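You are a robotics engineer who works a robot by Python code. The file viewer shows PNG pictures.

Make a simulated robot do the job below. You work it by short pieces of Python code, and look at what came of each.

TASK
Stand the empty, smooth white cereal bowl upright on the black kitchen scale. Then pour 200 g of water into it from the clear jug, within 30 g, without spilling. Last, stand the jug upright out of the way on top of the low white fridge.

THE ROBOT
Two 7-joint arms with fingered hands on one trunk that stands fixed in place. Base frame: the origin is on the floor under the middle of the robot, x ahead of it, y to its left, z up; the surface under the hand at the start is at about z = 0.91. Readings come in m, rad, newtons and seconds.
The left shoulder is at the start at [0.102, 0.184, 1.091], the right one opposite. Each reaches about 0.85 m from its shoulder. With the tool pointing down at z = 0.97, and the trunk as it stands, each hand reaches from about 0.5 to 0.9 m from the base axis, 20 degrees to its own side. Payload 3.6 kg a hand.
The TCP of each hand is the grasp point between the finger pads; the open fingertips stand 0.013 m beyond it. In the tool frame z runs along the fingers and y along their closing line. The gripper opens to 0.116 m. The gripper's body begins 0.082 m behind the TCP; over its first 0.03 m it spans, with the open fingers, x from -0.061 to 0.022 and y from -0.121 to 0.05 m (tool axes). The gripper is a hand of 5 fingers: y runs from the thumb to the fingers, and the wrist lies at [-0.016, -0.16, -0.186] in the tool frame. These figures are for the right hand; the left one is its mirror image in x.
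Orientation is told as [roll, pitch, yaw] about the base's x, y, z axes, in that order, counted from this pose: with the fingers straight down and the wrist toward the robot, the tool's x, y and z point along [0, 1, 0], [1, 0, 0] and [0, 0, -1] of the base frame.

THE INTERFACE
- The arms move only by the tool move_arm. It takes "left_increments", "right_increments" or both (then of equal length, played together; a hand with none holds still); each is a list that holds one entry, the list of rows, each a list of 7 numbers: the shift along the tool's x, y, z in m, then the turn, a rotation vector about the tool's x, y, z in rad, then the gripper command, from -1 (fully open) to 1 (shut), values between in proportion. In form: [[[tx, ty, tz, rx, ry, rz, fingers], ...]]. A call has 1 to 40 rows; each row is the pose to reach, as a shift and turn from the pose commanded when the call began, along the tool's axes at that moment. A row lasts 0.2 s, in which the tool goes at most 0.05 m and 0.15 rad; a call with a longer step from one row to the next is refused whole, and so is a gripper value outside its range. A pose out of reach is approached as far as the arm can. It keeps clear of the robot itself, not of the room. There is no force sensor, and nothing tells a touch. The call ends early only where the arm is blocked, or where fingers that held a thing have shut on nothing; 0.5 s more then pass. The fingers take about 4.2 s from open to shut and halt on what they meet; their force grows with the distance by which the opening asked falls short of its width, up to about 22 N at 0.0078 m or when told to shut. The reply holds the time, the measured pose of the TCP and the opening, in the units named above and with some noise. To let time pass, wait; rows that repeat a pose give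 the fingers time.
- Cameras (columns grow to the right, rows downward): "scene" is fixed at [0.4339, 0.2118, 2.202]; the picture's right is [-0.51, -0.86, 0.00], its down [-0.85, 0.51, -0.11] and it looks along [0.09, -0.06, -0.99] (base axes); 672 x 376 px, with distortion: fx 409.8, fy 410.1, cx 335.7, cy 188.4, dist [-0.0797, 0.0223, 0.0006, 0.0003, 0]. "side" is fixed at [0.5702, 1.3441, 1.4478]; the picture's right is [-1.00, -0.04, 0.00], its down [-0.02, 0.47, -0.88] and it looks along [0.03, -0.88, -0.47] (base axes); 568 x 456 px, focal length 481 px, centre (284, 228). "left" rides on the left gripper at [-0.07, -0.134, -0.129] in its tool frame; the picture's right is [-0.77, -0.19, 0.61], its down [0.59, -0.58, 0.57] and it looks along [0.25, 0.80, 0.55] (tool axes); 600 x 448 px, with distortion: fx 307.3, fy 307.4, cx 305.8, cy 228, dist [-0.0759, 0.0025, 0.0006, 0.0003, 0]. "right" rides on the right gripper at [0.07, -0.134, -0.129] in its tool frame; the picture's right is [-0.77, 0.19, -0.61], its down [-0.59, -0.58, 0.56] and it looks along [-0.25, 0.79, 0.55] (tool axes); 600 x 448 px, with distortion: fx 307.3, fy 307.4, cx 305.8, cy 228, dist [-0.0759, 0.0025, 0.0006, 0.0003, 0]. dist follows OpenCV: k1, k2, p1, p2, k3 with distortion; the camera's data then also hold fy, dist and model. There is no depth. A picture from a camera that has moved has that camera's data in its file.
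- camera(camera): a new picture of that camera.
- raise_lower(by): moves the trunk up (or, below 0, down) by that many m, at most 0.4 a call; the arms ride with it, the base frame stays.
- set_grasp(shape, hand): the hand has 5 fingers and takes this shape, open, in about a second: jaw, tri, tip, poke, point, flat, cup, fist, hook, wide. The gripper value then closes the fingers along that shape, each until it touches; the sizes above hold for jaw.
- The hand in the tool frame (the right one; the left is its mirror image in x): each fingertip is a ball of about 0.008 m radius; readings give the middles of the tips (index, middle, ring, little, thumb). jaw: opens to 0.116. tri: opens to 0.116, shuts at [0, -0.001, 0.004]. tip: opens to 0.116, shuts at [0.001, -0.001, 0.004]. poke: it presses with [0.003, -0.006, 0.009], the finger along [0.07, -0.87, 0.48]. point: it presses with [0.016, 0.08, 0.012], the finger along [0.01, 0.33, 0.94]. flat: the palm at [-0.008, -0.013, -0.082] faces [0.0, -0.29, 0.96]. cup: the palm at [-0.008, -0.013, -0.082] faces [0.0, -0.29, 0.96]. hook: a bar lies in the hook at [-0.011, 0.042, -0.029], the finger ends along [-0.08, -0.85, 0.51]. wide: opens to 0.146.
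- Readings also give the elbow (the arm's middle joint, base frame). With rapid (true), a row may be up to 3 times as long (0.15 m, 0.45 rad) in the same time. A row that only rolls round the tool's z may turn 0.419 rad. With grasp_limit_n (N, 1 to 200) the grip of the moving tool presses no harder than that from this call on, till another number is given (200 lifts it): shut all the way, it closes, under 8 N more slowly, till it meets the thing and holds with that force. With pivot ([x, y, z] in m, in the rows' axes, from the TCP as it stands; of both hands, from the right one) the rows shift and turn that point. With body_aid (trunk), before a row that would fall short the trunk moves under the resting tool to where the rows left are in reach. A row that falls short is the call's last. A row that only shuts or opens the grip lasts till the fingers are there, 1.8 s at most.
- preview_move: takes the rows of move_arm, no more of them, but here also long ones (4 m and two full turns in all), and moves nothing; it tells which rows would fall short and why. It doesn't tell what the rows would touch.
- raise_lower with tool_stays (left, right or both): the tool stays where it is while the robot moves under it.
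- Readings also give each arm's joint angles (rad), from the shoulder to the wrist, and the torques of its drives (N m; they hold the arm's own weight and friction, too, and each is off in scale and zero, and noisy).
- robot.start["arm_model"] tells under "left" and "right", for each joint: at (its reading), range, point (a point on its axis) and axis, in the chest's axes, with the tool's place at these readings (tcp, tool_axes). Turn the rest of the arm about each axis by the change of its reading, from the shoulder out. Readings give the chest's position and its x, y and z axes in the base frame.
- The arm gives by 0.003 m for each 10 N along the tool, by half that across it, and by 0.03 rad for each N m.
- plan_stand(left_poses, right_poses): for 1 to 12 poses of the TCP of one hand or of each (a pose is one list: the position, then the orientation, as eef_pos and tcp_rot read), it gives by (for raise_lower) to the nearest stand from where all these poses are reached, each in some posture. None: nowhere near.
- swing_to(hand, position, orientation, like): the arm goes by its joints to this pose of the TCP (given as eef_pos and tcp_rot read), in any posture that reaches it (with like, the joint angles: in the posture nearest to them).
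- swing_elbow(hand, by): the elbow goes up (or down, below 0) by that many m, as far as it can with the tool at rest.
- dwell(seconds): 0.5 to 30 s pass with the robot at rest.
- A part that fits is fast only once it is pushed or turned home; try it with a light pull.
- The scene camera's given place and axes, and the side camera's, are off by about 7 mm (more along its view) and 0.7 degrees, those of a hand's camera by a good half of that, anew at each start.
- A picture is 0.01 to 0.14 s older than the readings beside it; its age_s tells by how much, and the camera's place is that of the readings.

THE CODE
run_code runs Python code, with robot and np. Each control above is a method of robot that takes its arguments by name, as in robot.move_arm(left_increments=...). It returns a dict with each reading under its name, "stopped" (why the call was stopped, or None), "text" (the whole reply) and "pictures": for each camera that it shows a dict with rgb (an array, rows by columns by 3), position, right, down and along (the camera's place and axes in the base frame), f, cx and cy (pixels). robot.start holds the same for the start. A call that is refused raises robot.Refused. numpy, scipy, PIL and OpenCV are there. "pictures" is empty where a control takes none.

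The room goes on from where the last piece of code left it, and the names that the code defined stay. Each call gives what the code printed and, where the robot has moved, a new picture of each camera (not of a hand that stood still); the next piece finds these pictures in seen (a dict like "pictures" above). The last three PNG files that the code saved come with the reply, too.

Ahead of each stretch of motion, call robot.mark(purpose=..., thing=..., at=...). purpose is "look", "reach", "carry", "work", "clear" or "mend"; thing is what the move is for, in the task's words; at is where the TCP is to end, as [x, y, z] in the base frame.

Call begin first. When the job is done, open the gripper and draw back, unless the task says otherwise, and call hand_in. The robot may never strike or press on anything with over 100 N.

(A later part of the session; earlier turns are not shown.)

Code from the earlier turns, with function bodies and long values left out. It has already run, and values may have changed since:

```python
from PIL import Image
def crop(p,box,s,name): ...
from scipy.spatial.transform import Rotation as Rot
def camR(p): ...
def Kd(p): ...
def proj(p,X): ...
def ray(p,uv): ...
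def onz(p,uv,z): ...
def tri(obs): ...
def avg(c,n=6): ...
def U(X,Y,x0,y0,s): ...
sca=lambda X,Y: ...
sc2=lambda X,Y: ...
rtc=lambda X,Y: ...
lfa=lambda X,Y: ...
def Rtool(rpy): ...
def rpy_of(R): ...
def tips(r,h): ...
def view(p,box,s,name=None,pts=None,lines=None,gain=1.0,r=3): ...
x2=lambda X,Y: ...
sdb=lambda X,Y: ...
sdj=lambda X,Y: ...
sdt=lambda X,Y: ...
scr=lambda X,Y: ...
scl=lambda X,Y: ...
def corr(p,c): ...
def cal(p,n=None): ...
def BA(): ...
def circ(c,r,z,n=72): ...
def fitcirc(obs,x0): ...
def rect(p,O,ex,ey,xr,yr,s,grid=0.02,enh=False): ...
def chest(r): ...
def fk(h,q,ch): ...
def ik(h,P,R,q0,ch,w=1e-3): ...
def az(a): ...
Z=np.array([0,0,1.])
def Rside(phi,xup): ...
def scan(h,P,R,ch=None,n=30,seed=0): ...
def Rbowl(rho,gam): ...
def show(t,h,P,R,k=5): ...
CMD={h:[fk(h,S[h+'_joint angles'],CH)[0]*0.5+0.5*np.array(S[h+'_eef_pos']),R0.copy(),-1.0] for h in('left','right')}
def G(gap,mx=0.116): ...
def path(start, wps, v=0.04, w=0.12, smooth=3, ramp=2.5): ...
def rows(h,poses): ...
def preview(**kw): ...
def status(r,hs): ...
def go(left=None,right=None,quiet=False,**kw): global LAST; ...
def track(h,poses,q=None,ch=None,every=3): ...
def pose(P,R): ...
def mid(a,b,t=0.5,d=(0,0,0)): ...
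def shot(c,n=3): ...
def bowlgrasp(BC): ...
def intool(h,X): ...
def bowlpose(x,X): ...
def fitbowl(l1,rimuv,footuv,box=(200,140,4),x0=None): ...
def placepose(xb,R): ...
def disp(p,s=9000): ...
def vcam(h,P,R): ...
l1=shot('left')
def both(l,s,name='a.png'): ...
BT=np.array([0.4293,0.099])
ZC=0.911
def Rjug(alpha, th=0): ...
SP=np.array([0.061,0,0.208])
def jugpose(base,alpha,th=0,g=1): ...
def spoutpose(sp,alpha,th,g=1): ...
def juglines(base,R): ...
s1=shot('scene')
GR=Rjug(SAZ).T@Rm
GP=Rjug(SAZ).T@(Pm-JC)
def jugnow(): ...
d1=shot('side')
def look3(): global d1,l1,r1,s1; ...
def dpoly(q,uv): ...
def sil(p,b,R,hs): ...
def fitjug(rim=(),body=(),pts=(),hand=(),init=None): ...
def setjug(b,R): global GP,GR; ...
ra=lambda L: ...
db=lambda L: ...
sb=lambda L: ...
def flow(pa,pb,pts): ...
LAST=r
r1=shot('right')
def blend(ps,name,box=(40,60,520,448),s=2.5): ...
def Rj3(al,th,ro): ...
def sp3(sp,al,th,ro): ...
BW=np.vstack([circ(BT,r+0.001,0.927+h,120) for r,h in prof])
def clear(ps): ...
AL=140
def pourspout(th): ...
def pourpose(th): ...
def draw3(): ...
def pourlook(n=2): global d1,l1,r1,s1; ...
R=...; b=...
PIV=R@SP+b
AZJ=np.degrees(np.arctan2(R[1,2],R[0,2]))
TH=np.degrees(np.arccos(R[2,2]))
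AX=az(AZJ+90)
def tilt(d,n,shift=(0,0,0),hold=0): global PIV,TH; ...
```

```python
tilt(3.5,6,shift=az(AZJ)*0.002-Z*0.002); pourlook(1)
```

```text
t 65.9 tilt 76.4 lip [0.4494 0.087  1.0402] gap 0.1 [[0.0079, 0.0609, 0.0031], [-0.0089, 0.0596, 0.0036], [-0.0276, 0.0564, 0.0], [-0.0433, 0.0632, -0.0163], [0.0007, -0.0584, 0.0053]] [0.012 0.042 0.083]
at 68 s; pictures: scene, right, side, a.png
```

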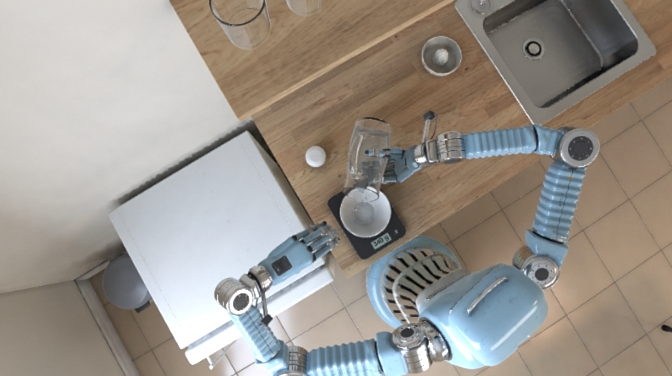

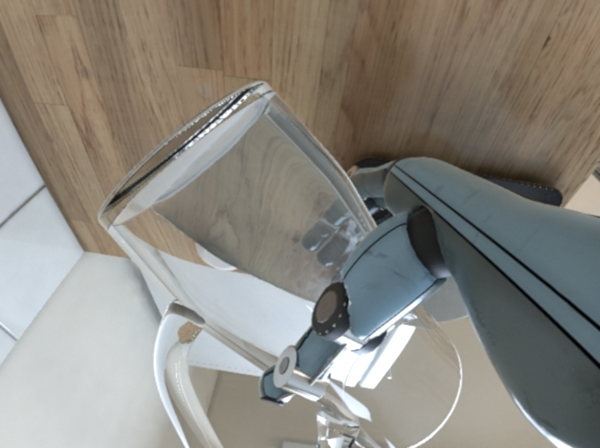

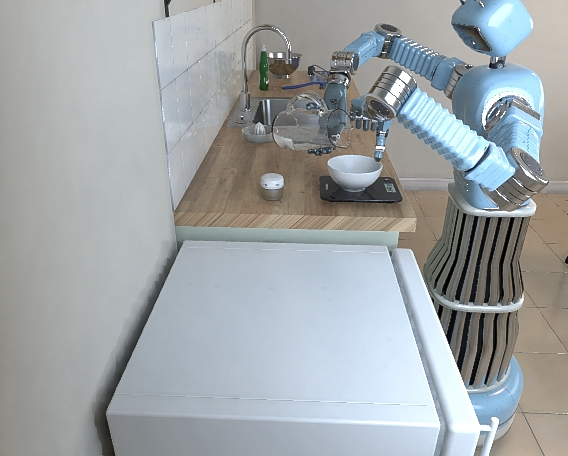

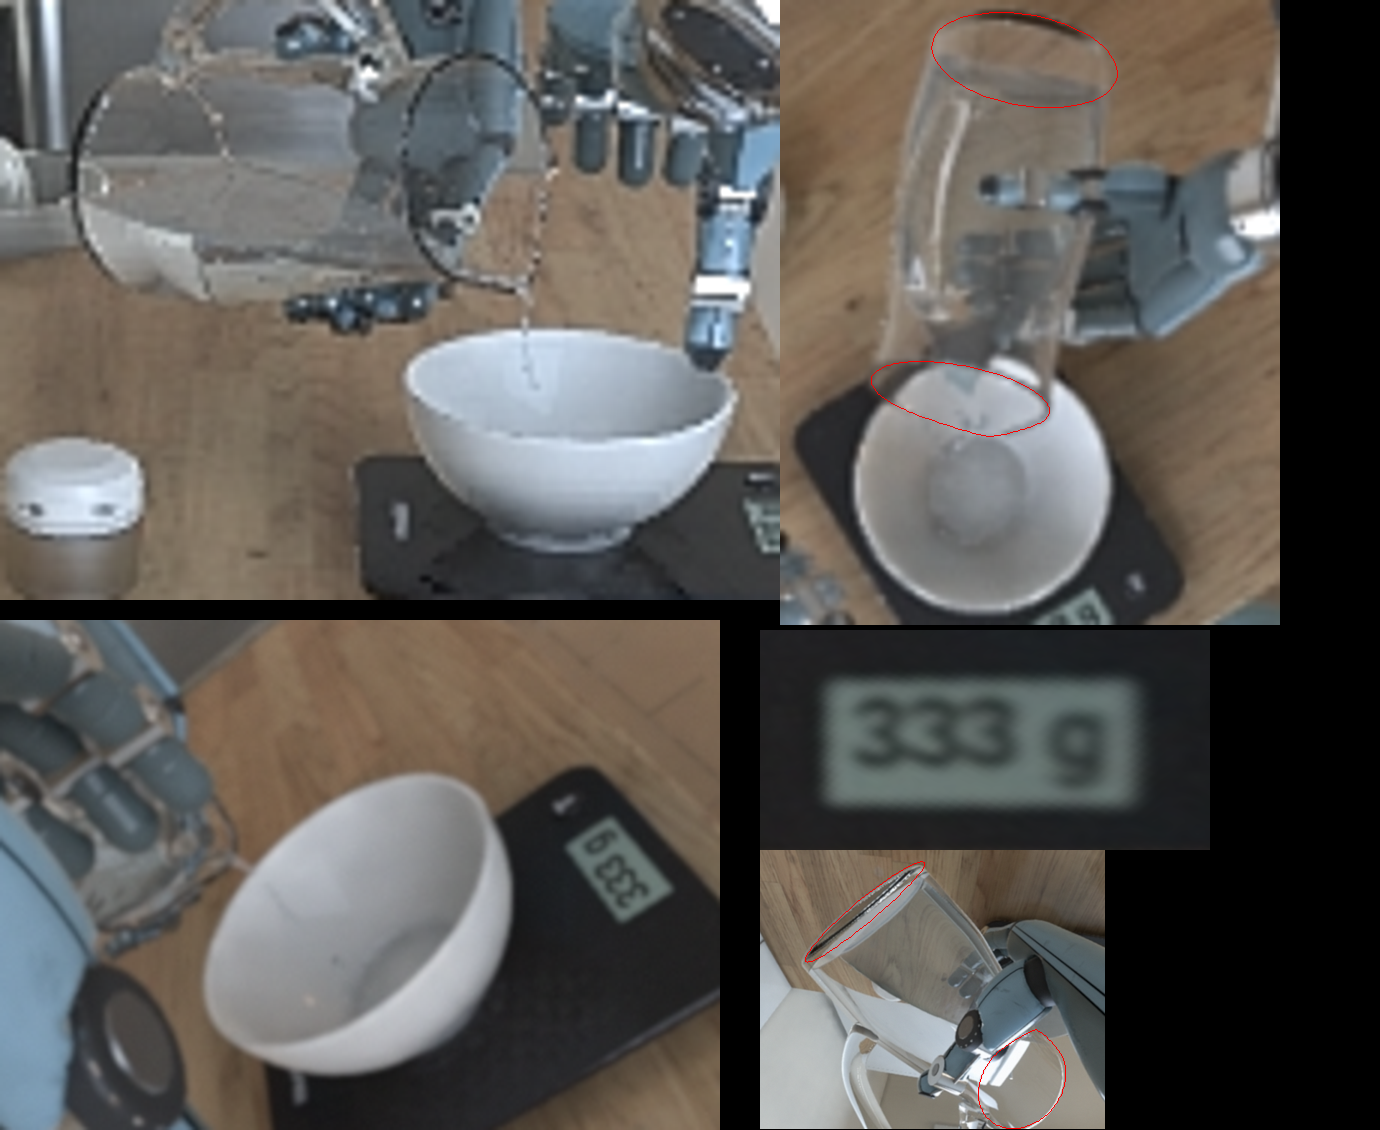

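```python
def reads(n=3,name='b.png'):
    ims=[disp(shot('left',1),4000) for i in range(n)]
    im=Image.new('RGB',(ims[0].width*n,ims[0].height))
    for i,a in enumerate(ims): im.paste(a,(i*a.width,0))
    im.save(name)
tilt(4,8,shift=-Z*0.004); pourlook(1); reads()
```

```text
t 74.1 tilt 80.4 lip [0.4494 0.087  1.0362] gap 0.1 [[0.0079, 0.0609, 0.0031], [-0.0089, 0.0596, 0.0036], [-0.0276, 0.0564, 0.0], [-0.0433, 0.0632, -0.0163], [0.0007, -0.0584, 0.0053]] [0.013 0.043 0.094]
at 78 s; pictures: scene, right, side, a.png, b.png
```

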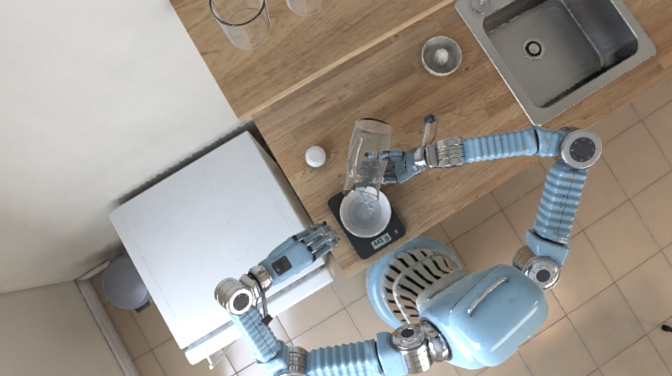

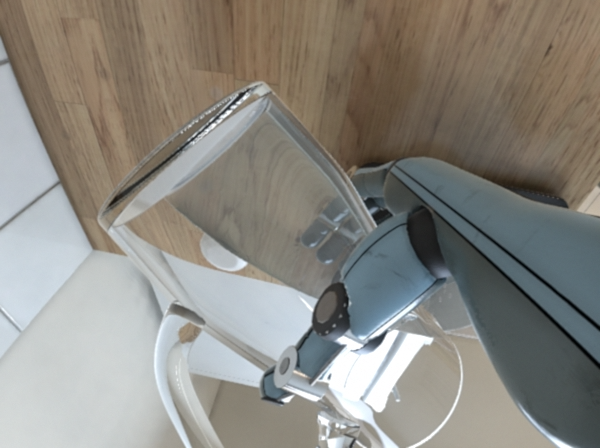

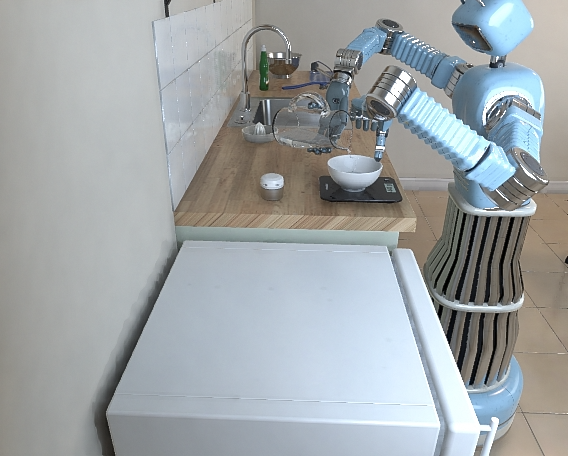

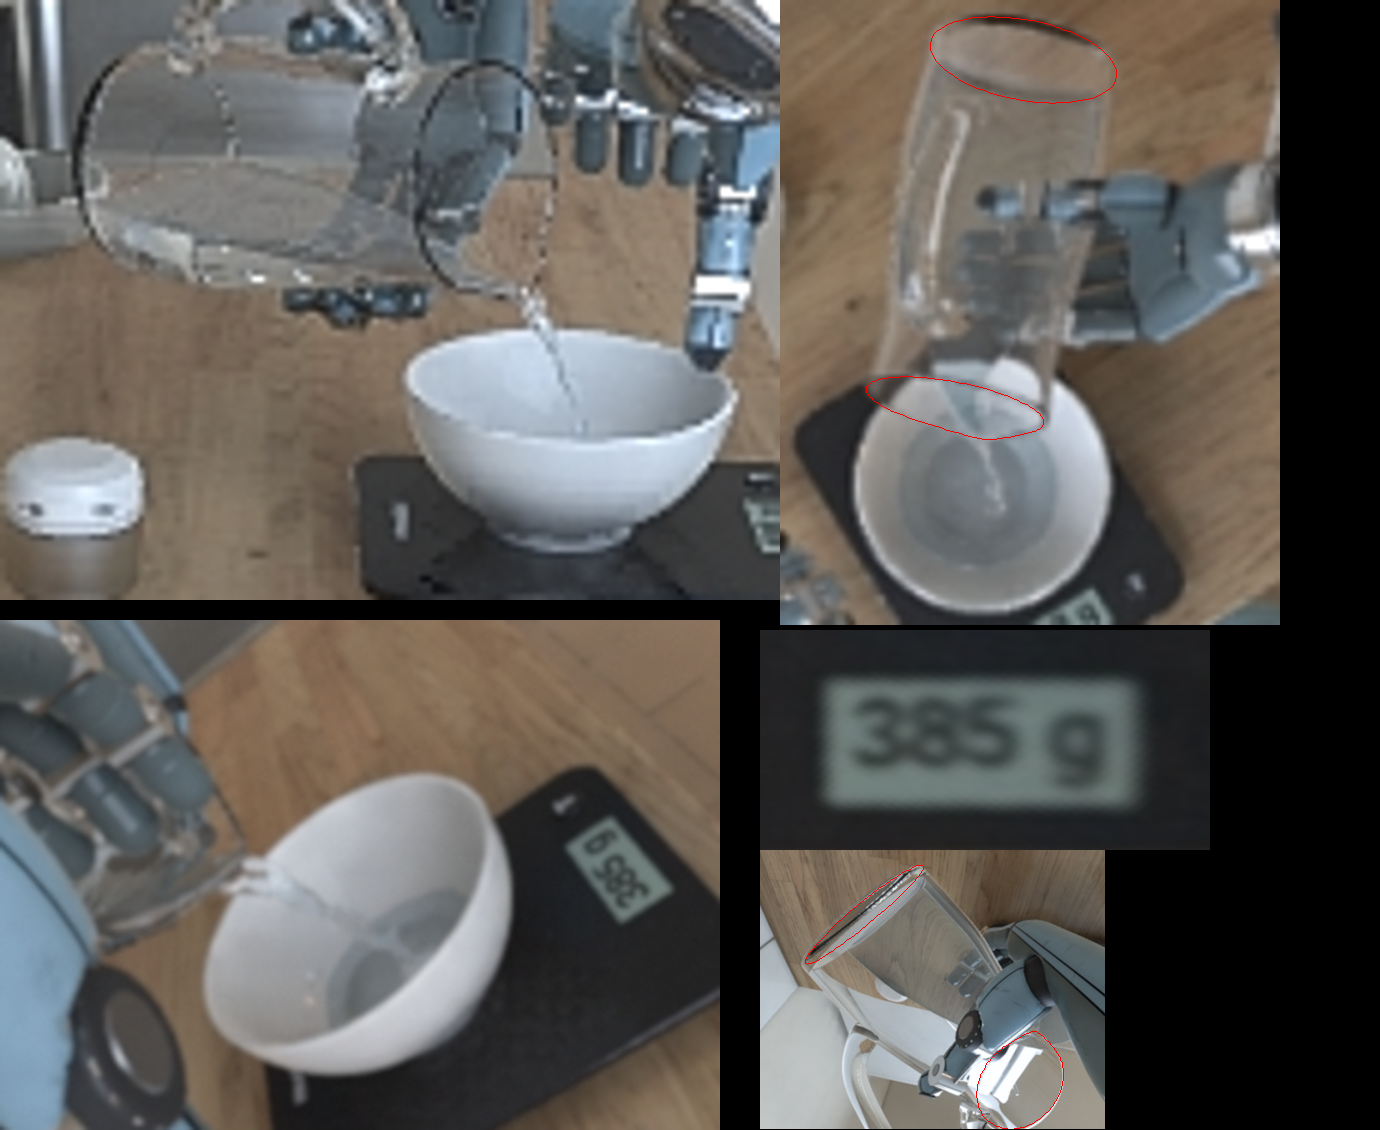

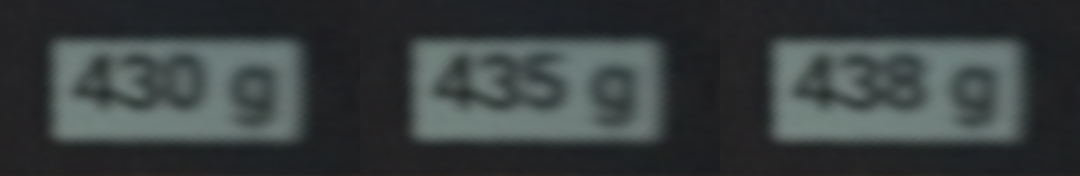

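```python
tilt(3.6,8,shift=-Z*0.003-az(AZJ)*0.002); pourlook(1); reads()
```

```text
t 84.2 tilt 84.0 lip [0.4509 0.0857 1.0332] gap 0.1 [[0.0079, 0.0609, 0.0031], [-0.0089, 0.0596, 0.0036], [-0.0276, 0.0564, 0.0], [-0.0433, 0.0632, -0.0163], [0.0007, -0.0584, 0.0053]] [0.015 0.044 0.103]
at 88 s; pictures: scene, right, side, a.png, b.png
```

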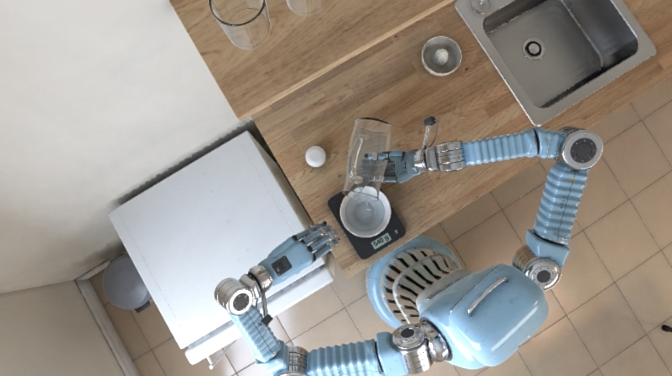

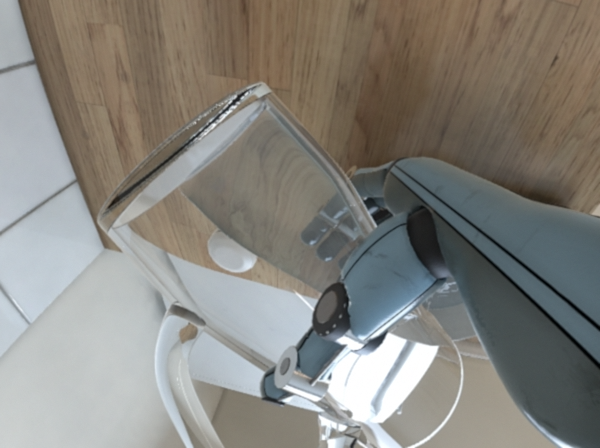

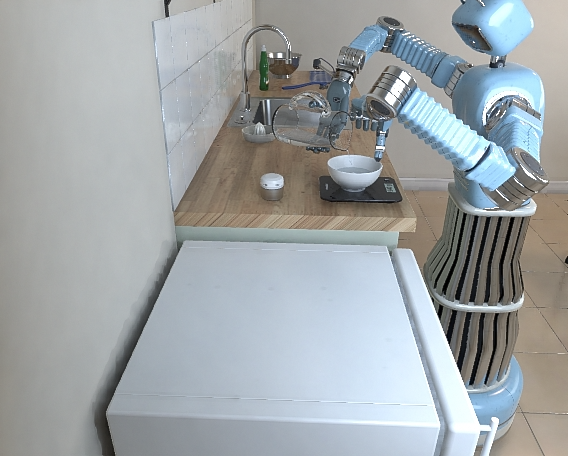

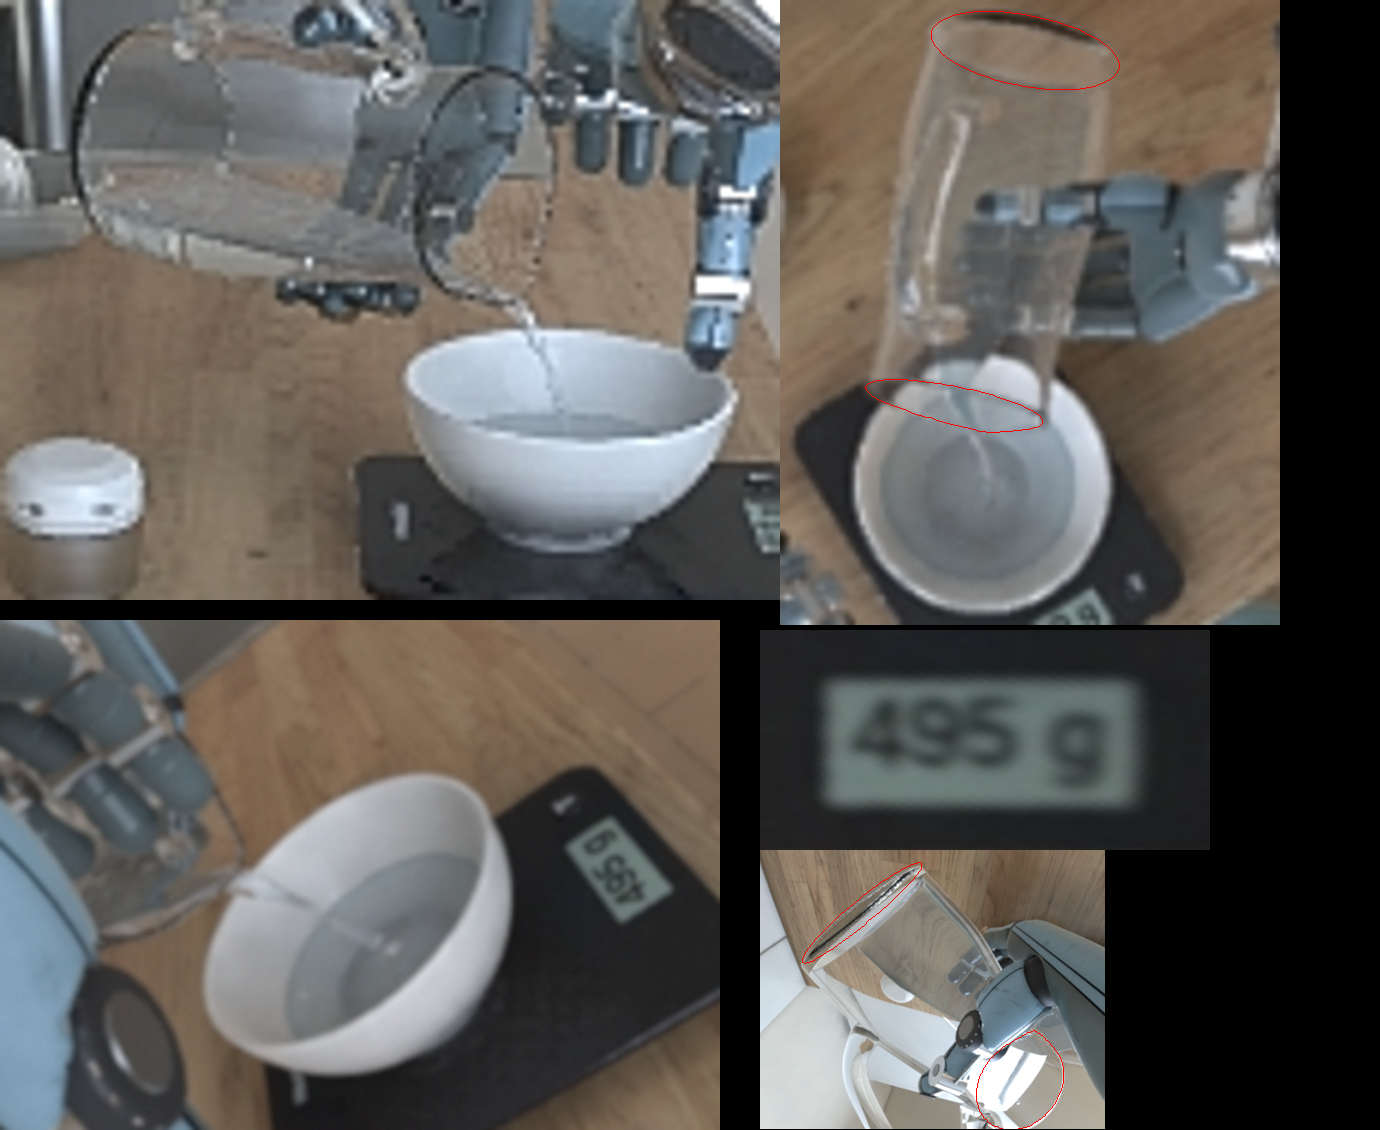

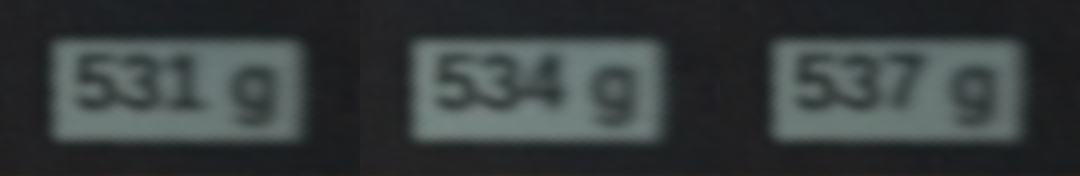

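```python
tilt(-16,5,shift=Z*0.018); pourlook(1); reads()
```

```text
t 93.6 tilt 68.0 lip [0.4509 0.0857 1.0512] gap 0.0999 [[0.0079, 0.0609, 0.0031], [-0.0089, 0.0596, 0.0036], [-0.0276, 0.0564, 0.0], [-0.0433, 0.0632, -0.0163], [0.0007, -0.0584, 0.0053]] [0.013 0.044 0.065]
at 94 s; pictures: scene, right, side, a.png, b.png
```

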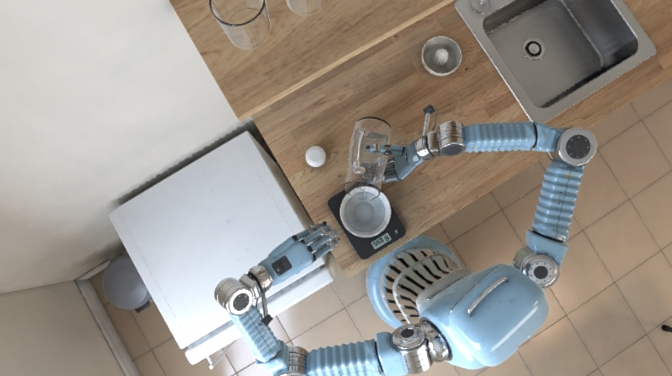

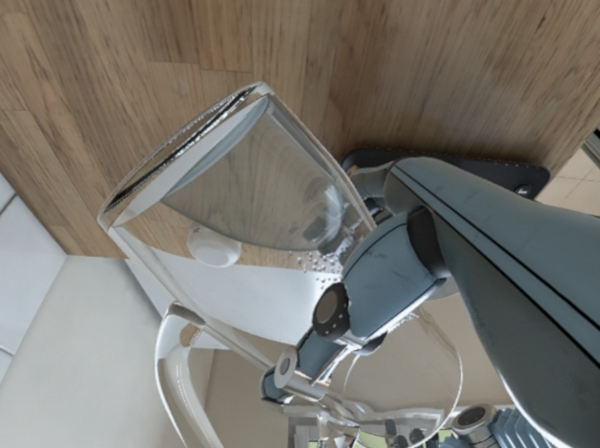

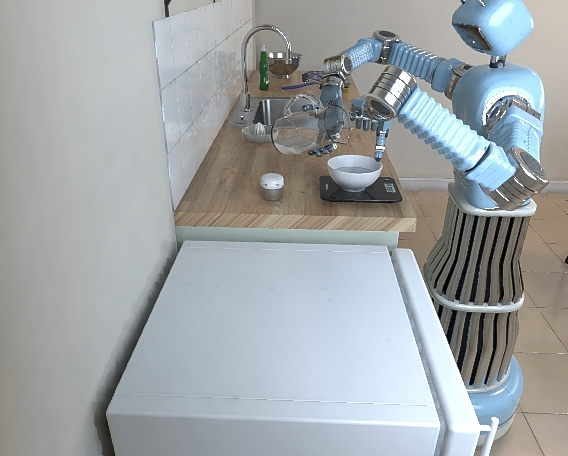

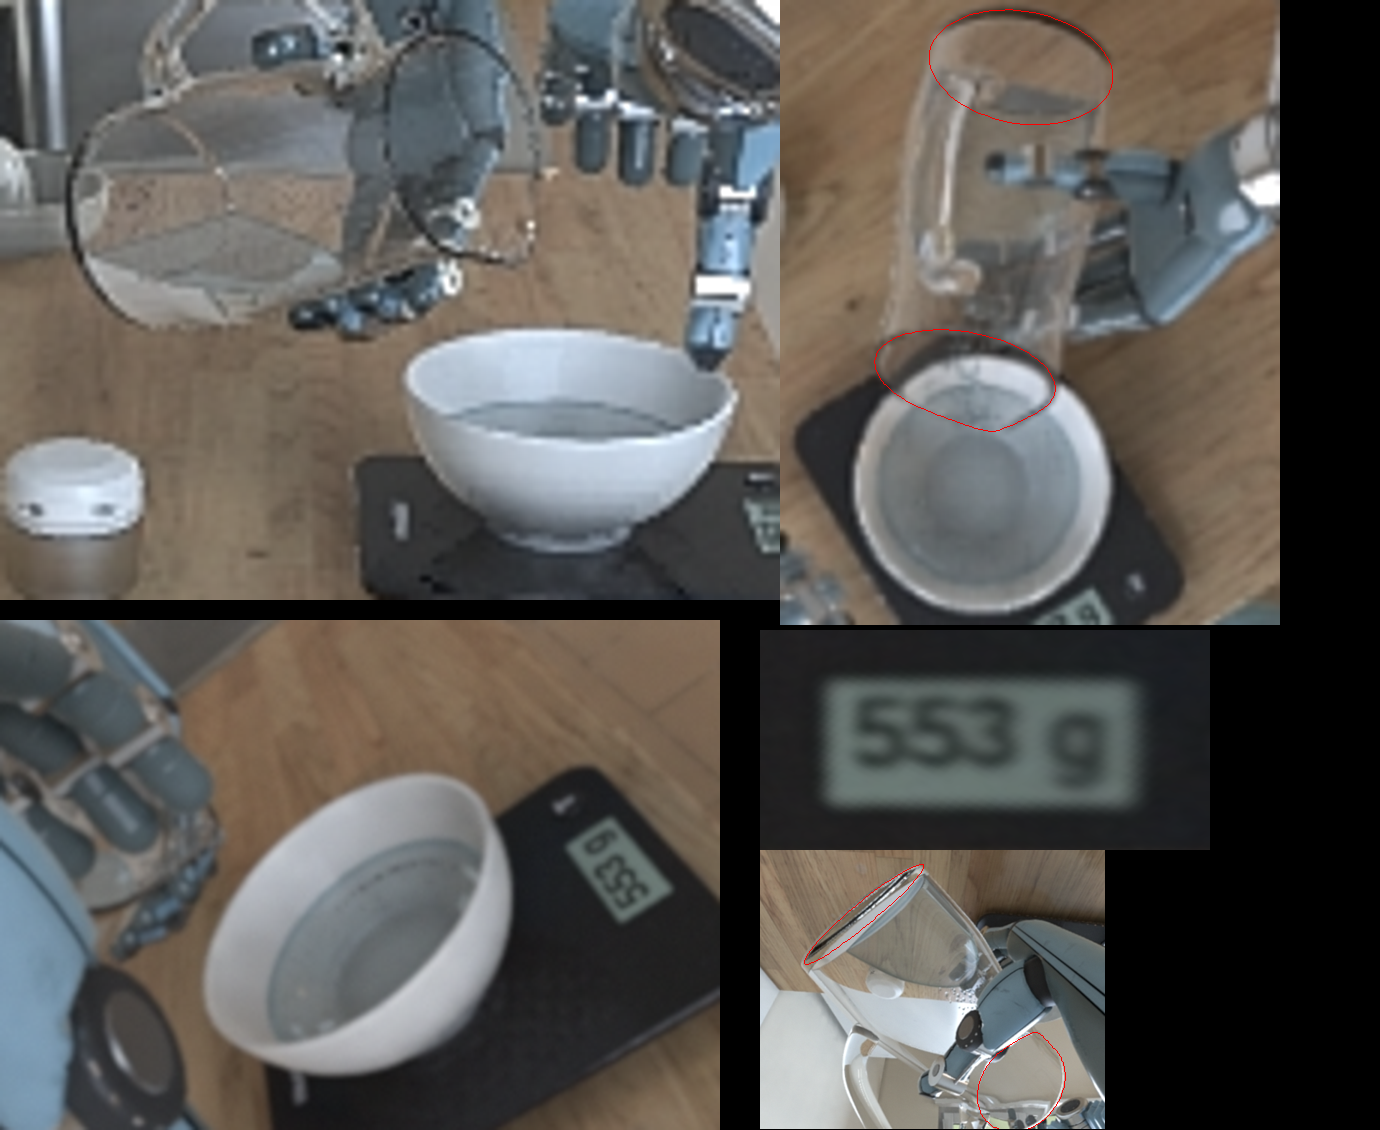

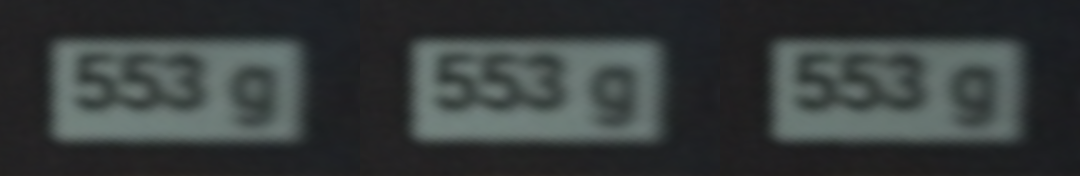

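```python
CH=chest(LAST)
def segd(a,b,X):
    d=b-a;t=np.clip((X-a)@d/(d@d),0,1); return np.linalg.norm(X-(a+t[:,None]*d),axis=1).min()
for xy,phi in[((0.46,0.42),0),((0.50,0.38),-15),((0.44,0.45),15),((0.52,0.42),0)]:
    R=Rside(phi,-1);P=np.r_[xy,0.957]; sol=scan('right',P,R,n=16)
    print(xy,phi,'cam',P+R@[.07,-.134,-.129],'wrist',P+R@[-.016,-.16,-.186],robot.plan_stand(right_poses=[pose(P,R)])['text'])
    for q,e,m in sol[:4]:
        pts=fk('right',q,CH)[2]; print('    ',np.round(q,2),np.round(e,2),round(m,2),'forearm axis to bowl',round(segd(pts[3],pts[5],BW),3))
```

```text
(0.46, 0.42) 0 cam [0.331 0.286 0.887] wrist [0.274 0.26  0.973] by: -0.1
     [ 1.29 -0.26 -1.41  1.26 -0.56 -0.93  0.07] [ 0.3  -0.03  1.  ] 0.14 forearm axis to bowl 0.063
     [ 2.01 -0.34 -1.97  1.25 -0.04 -1.14  0.84] [0.3  0.04 1.16] 0.06 forearm axis to bowl 0.102
     [ 0.89 -0.38 -1.1   1.25 -0.75 -0.68 -0.37] [ 0.23 -0.02  0.93] 0.03 forearm axis to bowl 0.106
     [ 0.83 -0.4  -1.06  1.24 -0.77 -0.64 -0.43] [ 0.22 -0.02  0.93] 0.0 forearm axis to bowl 0.113
(0.5, 0.38) -15 cam [0.3407 0.284  0.887 ] wrist [0.2789 0.2736 0.973 ] by: -0.1
     [ 1.14 -0.34 -1.25  1.16 -0.7  -1.05 -0.07] [ 0.27 -0.02  0.98] 0.06 forearm axis to bowl 0.08
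     [ 0.97 -0.4  -1.12  1.15 -0.85 -0.94 -0.21] [ 0.24 -0.01  0.95] 0.0 forearm axis to bowl 0.1
     [ 1.37 -0.3  -1.45  1.16  2.67  1.18 -3.  ] [ 0.3  -0.01  1.02] 0.0 forearm axis to bowl 0.06
     [ 1.37 -0.3  -1.45  1.16  2.67  1.18 -3.  ] [ 0.3  -0.01  1.02] 0.0 forearm axis to bowl 0.06
(0.44, 0.45) 15 cam [0.3501 0.2872 0.887 ] wrist [0.3017 0.2473 0.973 ] by: -0.1
     [ 1.29 -0.2  -1.38  1.25 -0.59 -0.6   0.1 ] [ 0.31 -0.04  1.  ] 0.2 forearm axis to bowl 0.046
     [ 1.77 -0.22 -1.81  1.25 -0.45 -0.86  0.74] [ 0.33 -0.    1.12] 0.18 forearm axis to bowl 0.062
     [ 1.18 -0.23 -1.29  1.25 -0.59 -0.54 -0.07] [ 0.3  -0.04  0.98] 0.17 forearm axis to bowl 0.056
     [ 0.79 -0.4  -0.94  1.24 -0.31 -0.34 -0.96] [ 0.22 -0.02  0.92] 0.0 forearm axis to bowl 0.097
(0.52, 0.42) 0 cam [0.391 0.286 0.887] wrist [0.334 0.26  0.973] by: -0.1
     [ 1.32 -0.25 -1.33  1.08 -0.6  -0.74  0.13] [ 0.31 -0.03  1.01] 0.15 forearm axis to bowl 0.034
     [ 1.86 -0.28 -1.93  1.07 -0.19 -0.95  0.79] [0.32 0.02 1.13] 0.12 forearm axis to bowl 0.062
     [ 1.13 -0.31 -1.13  1.07 -0.7  -0.62 -0.11] [ 0.28 -0.02  0.98] 0.09 forearm axis to bowl 0.05
     [ 0.96 -0.4  -0.93  1.06 -0.77 -0.5  -0.37] [ 0.25 -0.01  0.95] 0.0 forearm axis to bowl 0.069
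at 94 s; pictures: scene, side
```

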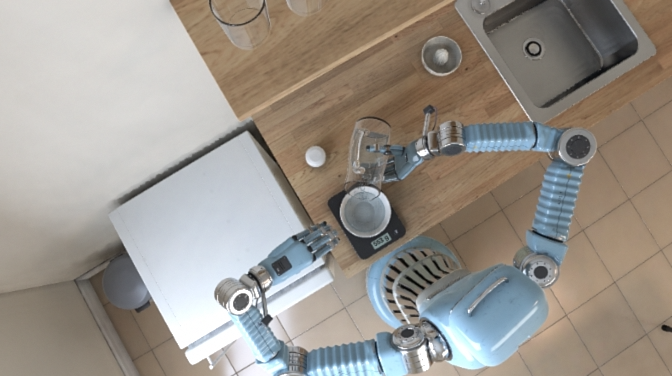

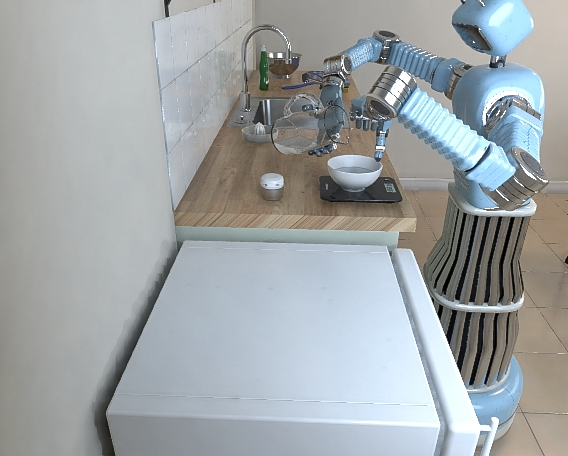

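```python
J2=np.array([0.68,-0.01,ZC]); 
Rs=Rside(10,-1)@Rot.from_rotvec(np.radians([0,-2,-4.5])).as_matrix()
up=[np.r_[J2[:2],ZC+0.107+0.022],Rs,1]
p=path(CMD['right'],[mid(CMD['right'],up,0.4,(0,0,0.008)),up],v=0.015,w=0.065,smooth=6,ramp=3.5)
print(len(p),np.min([clear(x) for x in p],0),(Rs@GR.T)[:,2]); track('right',p,every=6)
t=preview(right=p)['text']; print(t)
if t.startswith('every'):
    robot.mark(purpose='carry',thing='clear jug',at=[0.68,-0.01,1.018])
    go(right=p)
def draw3():
    L=juglines(*jugnow()); L2=[L[0],L[7],L[8]]
    view(r1,(40,60,520,448),2.5,'a.png',None,L2)
    view(d1,(210,80,360,210),7,'b.png',None,L2)
    view(s1,(280,70,420,210),7,'c.png',None,L2)
look3()
```

```text
25 [0.014 0.045 0.015] [0.162  0.0251 0.9865]
0 [ 1.73  1.21 -1.45  1.91 -1.02  0.63 -0.03] el [ 0.3  -0.39  1.24] wr [ 0.47 -0.16  1.21] tcp [0.55 0.03 1.07] 0.0
6 [ 1.56  1.2  -1.34  1.83 -0.83  0.53 -0.04] el [ 0.31 -0.4   1.2 ] wr [ 0.49 -0.18  1.17] tcp [0.58 0.02 1.06] 0.0
12 [ 1.36  1.15 -1.2   1.75 -0.65  0.42 -0.02] el [ 0.31 -0.41  1.15] wr [ 0.51 -0.2   1.13] tcp [0.62 0.01 1.06] 0.0
18 [ 1.19  1.06 -1.06  1.68 -0.5   0.3   0.02] el [ 0.31 -0.4   1.11] wr [ 0.52 -0.2   1.09] tcp [ 0.65 -0.    1.05] 0.0
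24 [ 1.09  0.98 -0.96  1.63 -0.41  0.19  0.08] el [ 0.31 -0.39  1.07] wr [ 0.52 -0.2   1.06] tcp [ 0.68 -0.01  1.04] 0.0
every row is in reach
right fingertips at the last pose, as now bent (base frame): [[0.673, 0.05, 1.027], [0.674, 0.049, 1.044], [0.669, 0.048, 1.063], [0.651, 0.052, 1.077], [0.695, -0.067, 1.043]]
t 99.4 stopped None chest [0.04, -0.0002, 1.1429]
right pos [0.6798, -0.0095, 1.0389] err [-0.0002  0.0005 -0.0011] rerr [-0.0057 -0.0053  0.0004] gap 0.0985 
  q [1.094, 0.983, -0.963, 1.634, -0.375, 0.192, 0.042] elbow [0.3069, -0.39, 1.0746] 
  tau [22.3, 6.34, 14.12, 3.1, 0.74, -0.68, -0.16] 
  tips [[0.0091, 0.0587, 0.0028], [-0.0082, 0.0568, 0.0038], [-0.0269, 0.0561, 0.0004], [-0.0433, 0.0632, -0.0163], [0.0012, -0.0591, 0.0038]]
at 99 s; pictures: scene, right, side, a.png, b.png, c.png
```

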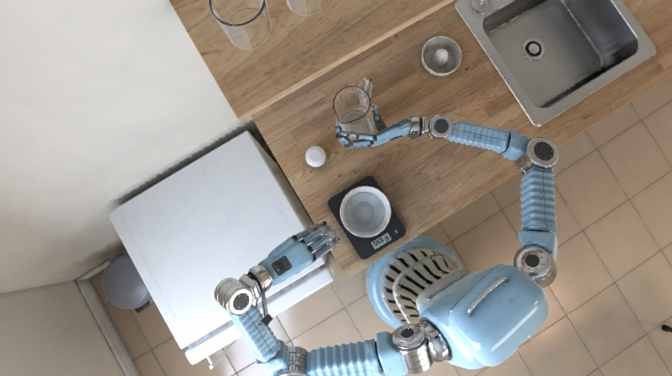

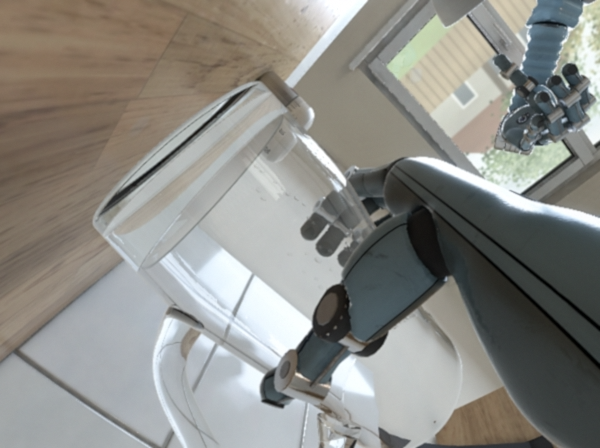

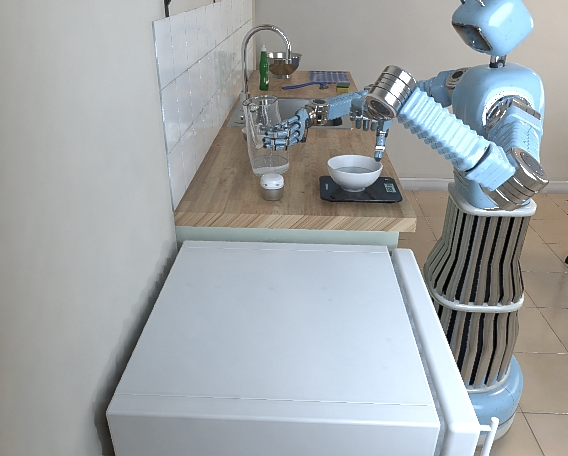

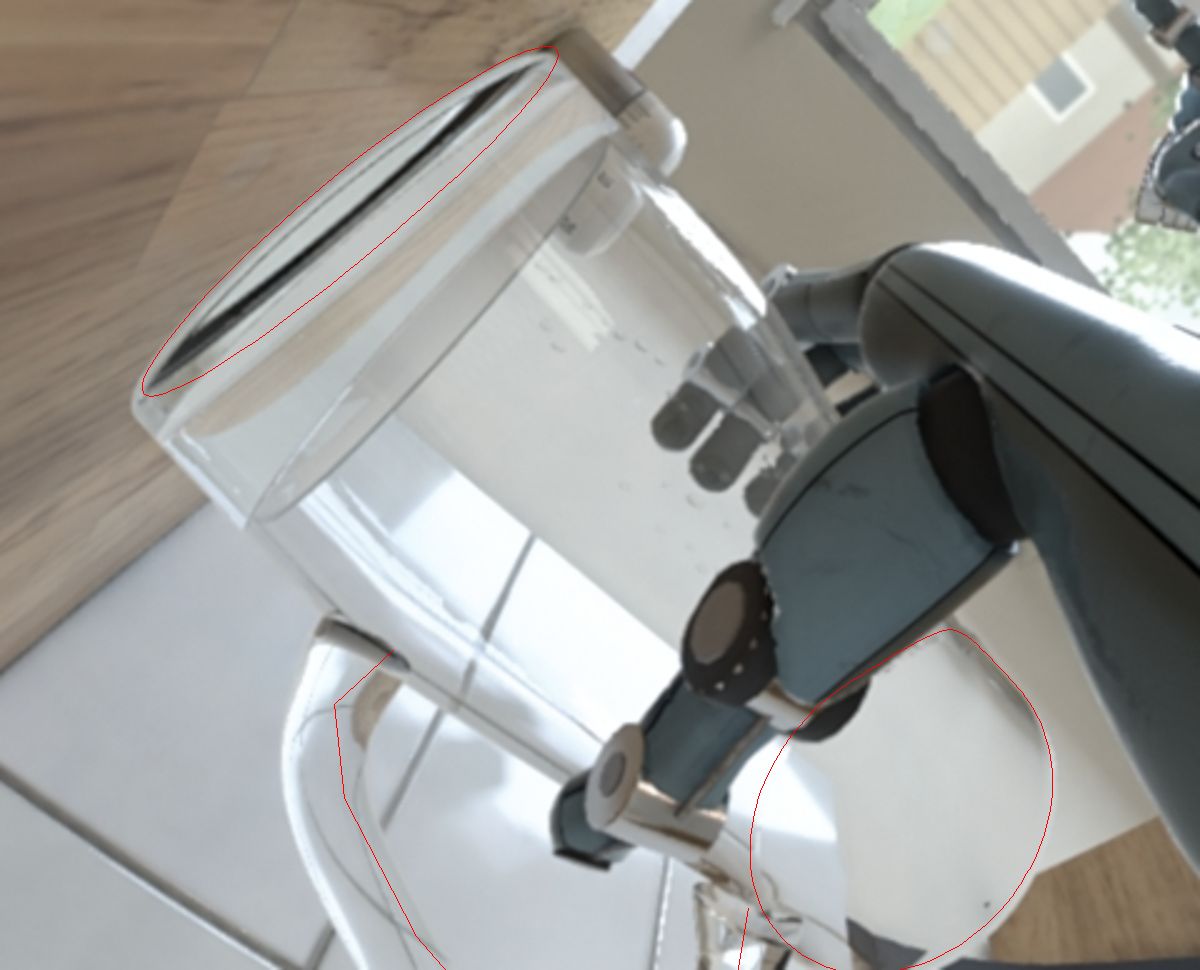

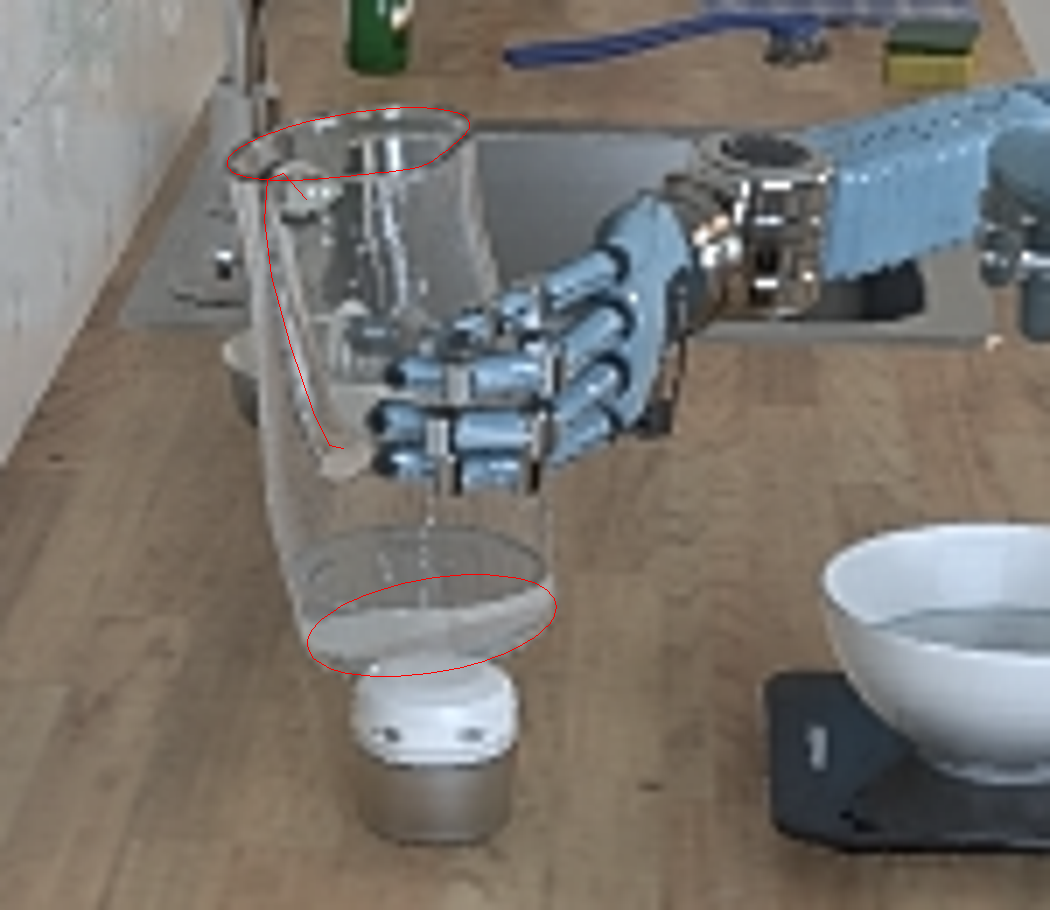

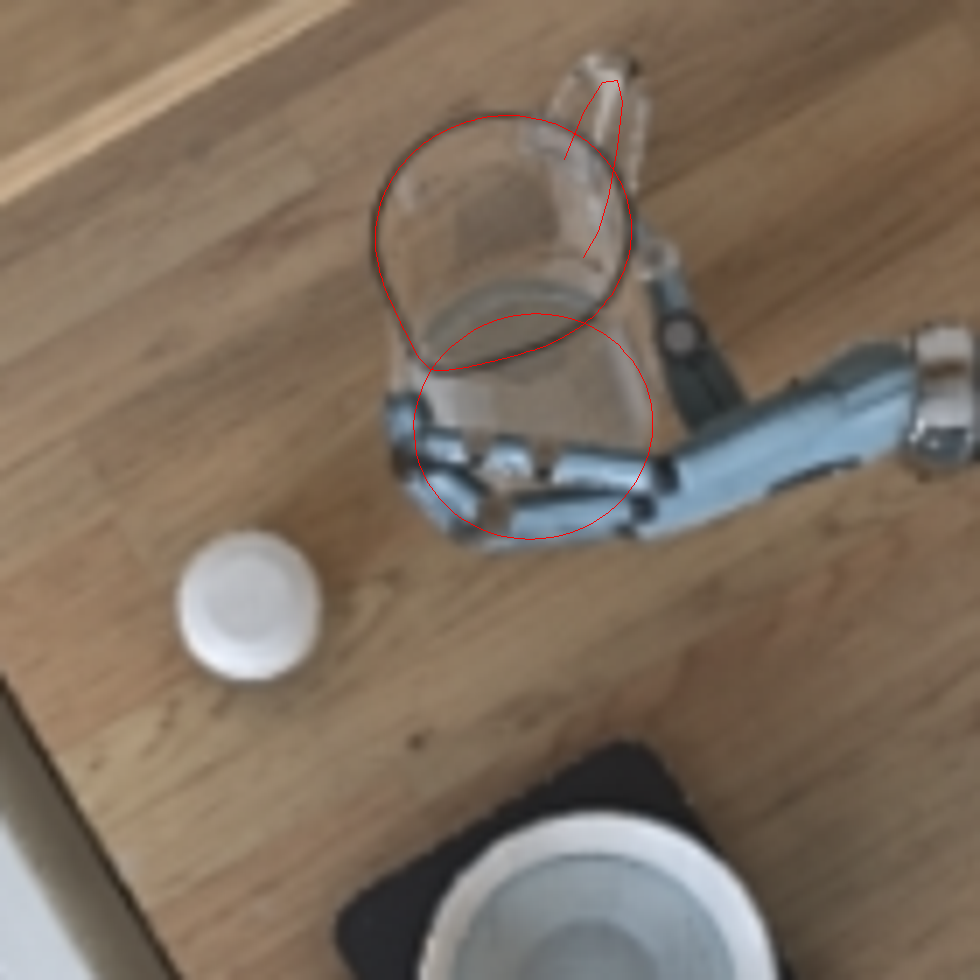

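```python
Rs2=Rside(10,-1)@Rot.from_rotvec(np.radians([0,-7.5,-5])).as_matrix(); Ps2=np.r_[J2[:2],ZC+0.1085]
print('cam height',(Ps2+Rs2@[.07,-.134,-.129])[2]-ZC,(Rs2@GR.T)[:,2])
go(right=path(CMD['right'],[[Ps2+Z*0.008,Rs2,1],[Ps2,Rs2,1]],v=0.004,w=0.025))
look3()
```

```text
cam height 0.03419350818711986 [0.0666 0.0176 0.9976]
t 101.4 stopped None chest [0.0387, 0.0004, 1.1415]
right pos [0.6787, -0.0085, 1.0224] err [-0.0013  0.0015  0.0029] rerr [-0.0008 -0.0011 -0.0015] gap 0.1022 
  q [0.96, 0.888, -0.833, 1.592, -0.428, 0.244, -0.108] elbow [0.2971, -0.3807, 1.028] 
  tau [17.32, 5.33, 10.58, 2.96, 0.59, -0.33, -0.04] 
  tips [[0.0091, 0.0587, 0.0028], [-0.0094, 0.0572, 0.005], [-0.0268, 0.0547, -0.0002], [-0.0433, 0.0632, -0.0163], [0.0004, -0.0608, 0.0039]]
at 101 s; pictures: scene, right, side, a.png, b.png, c.png
```

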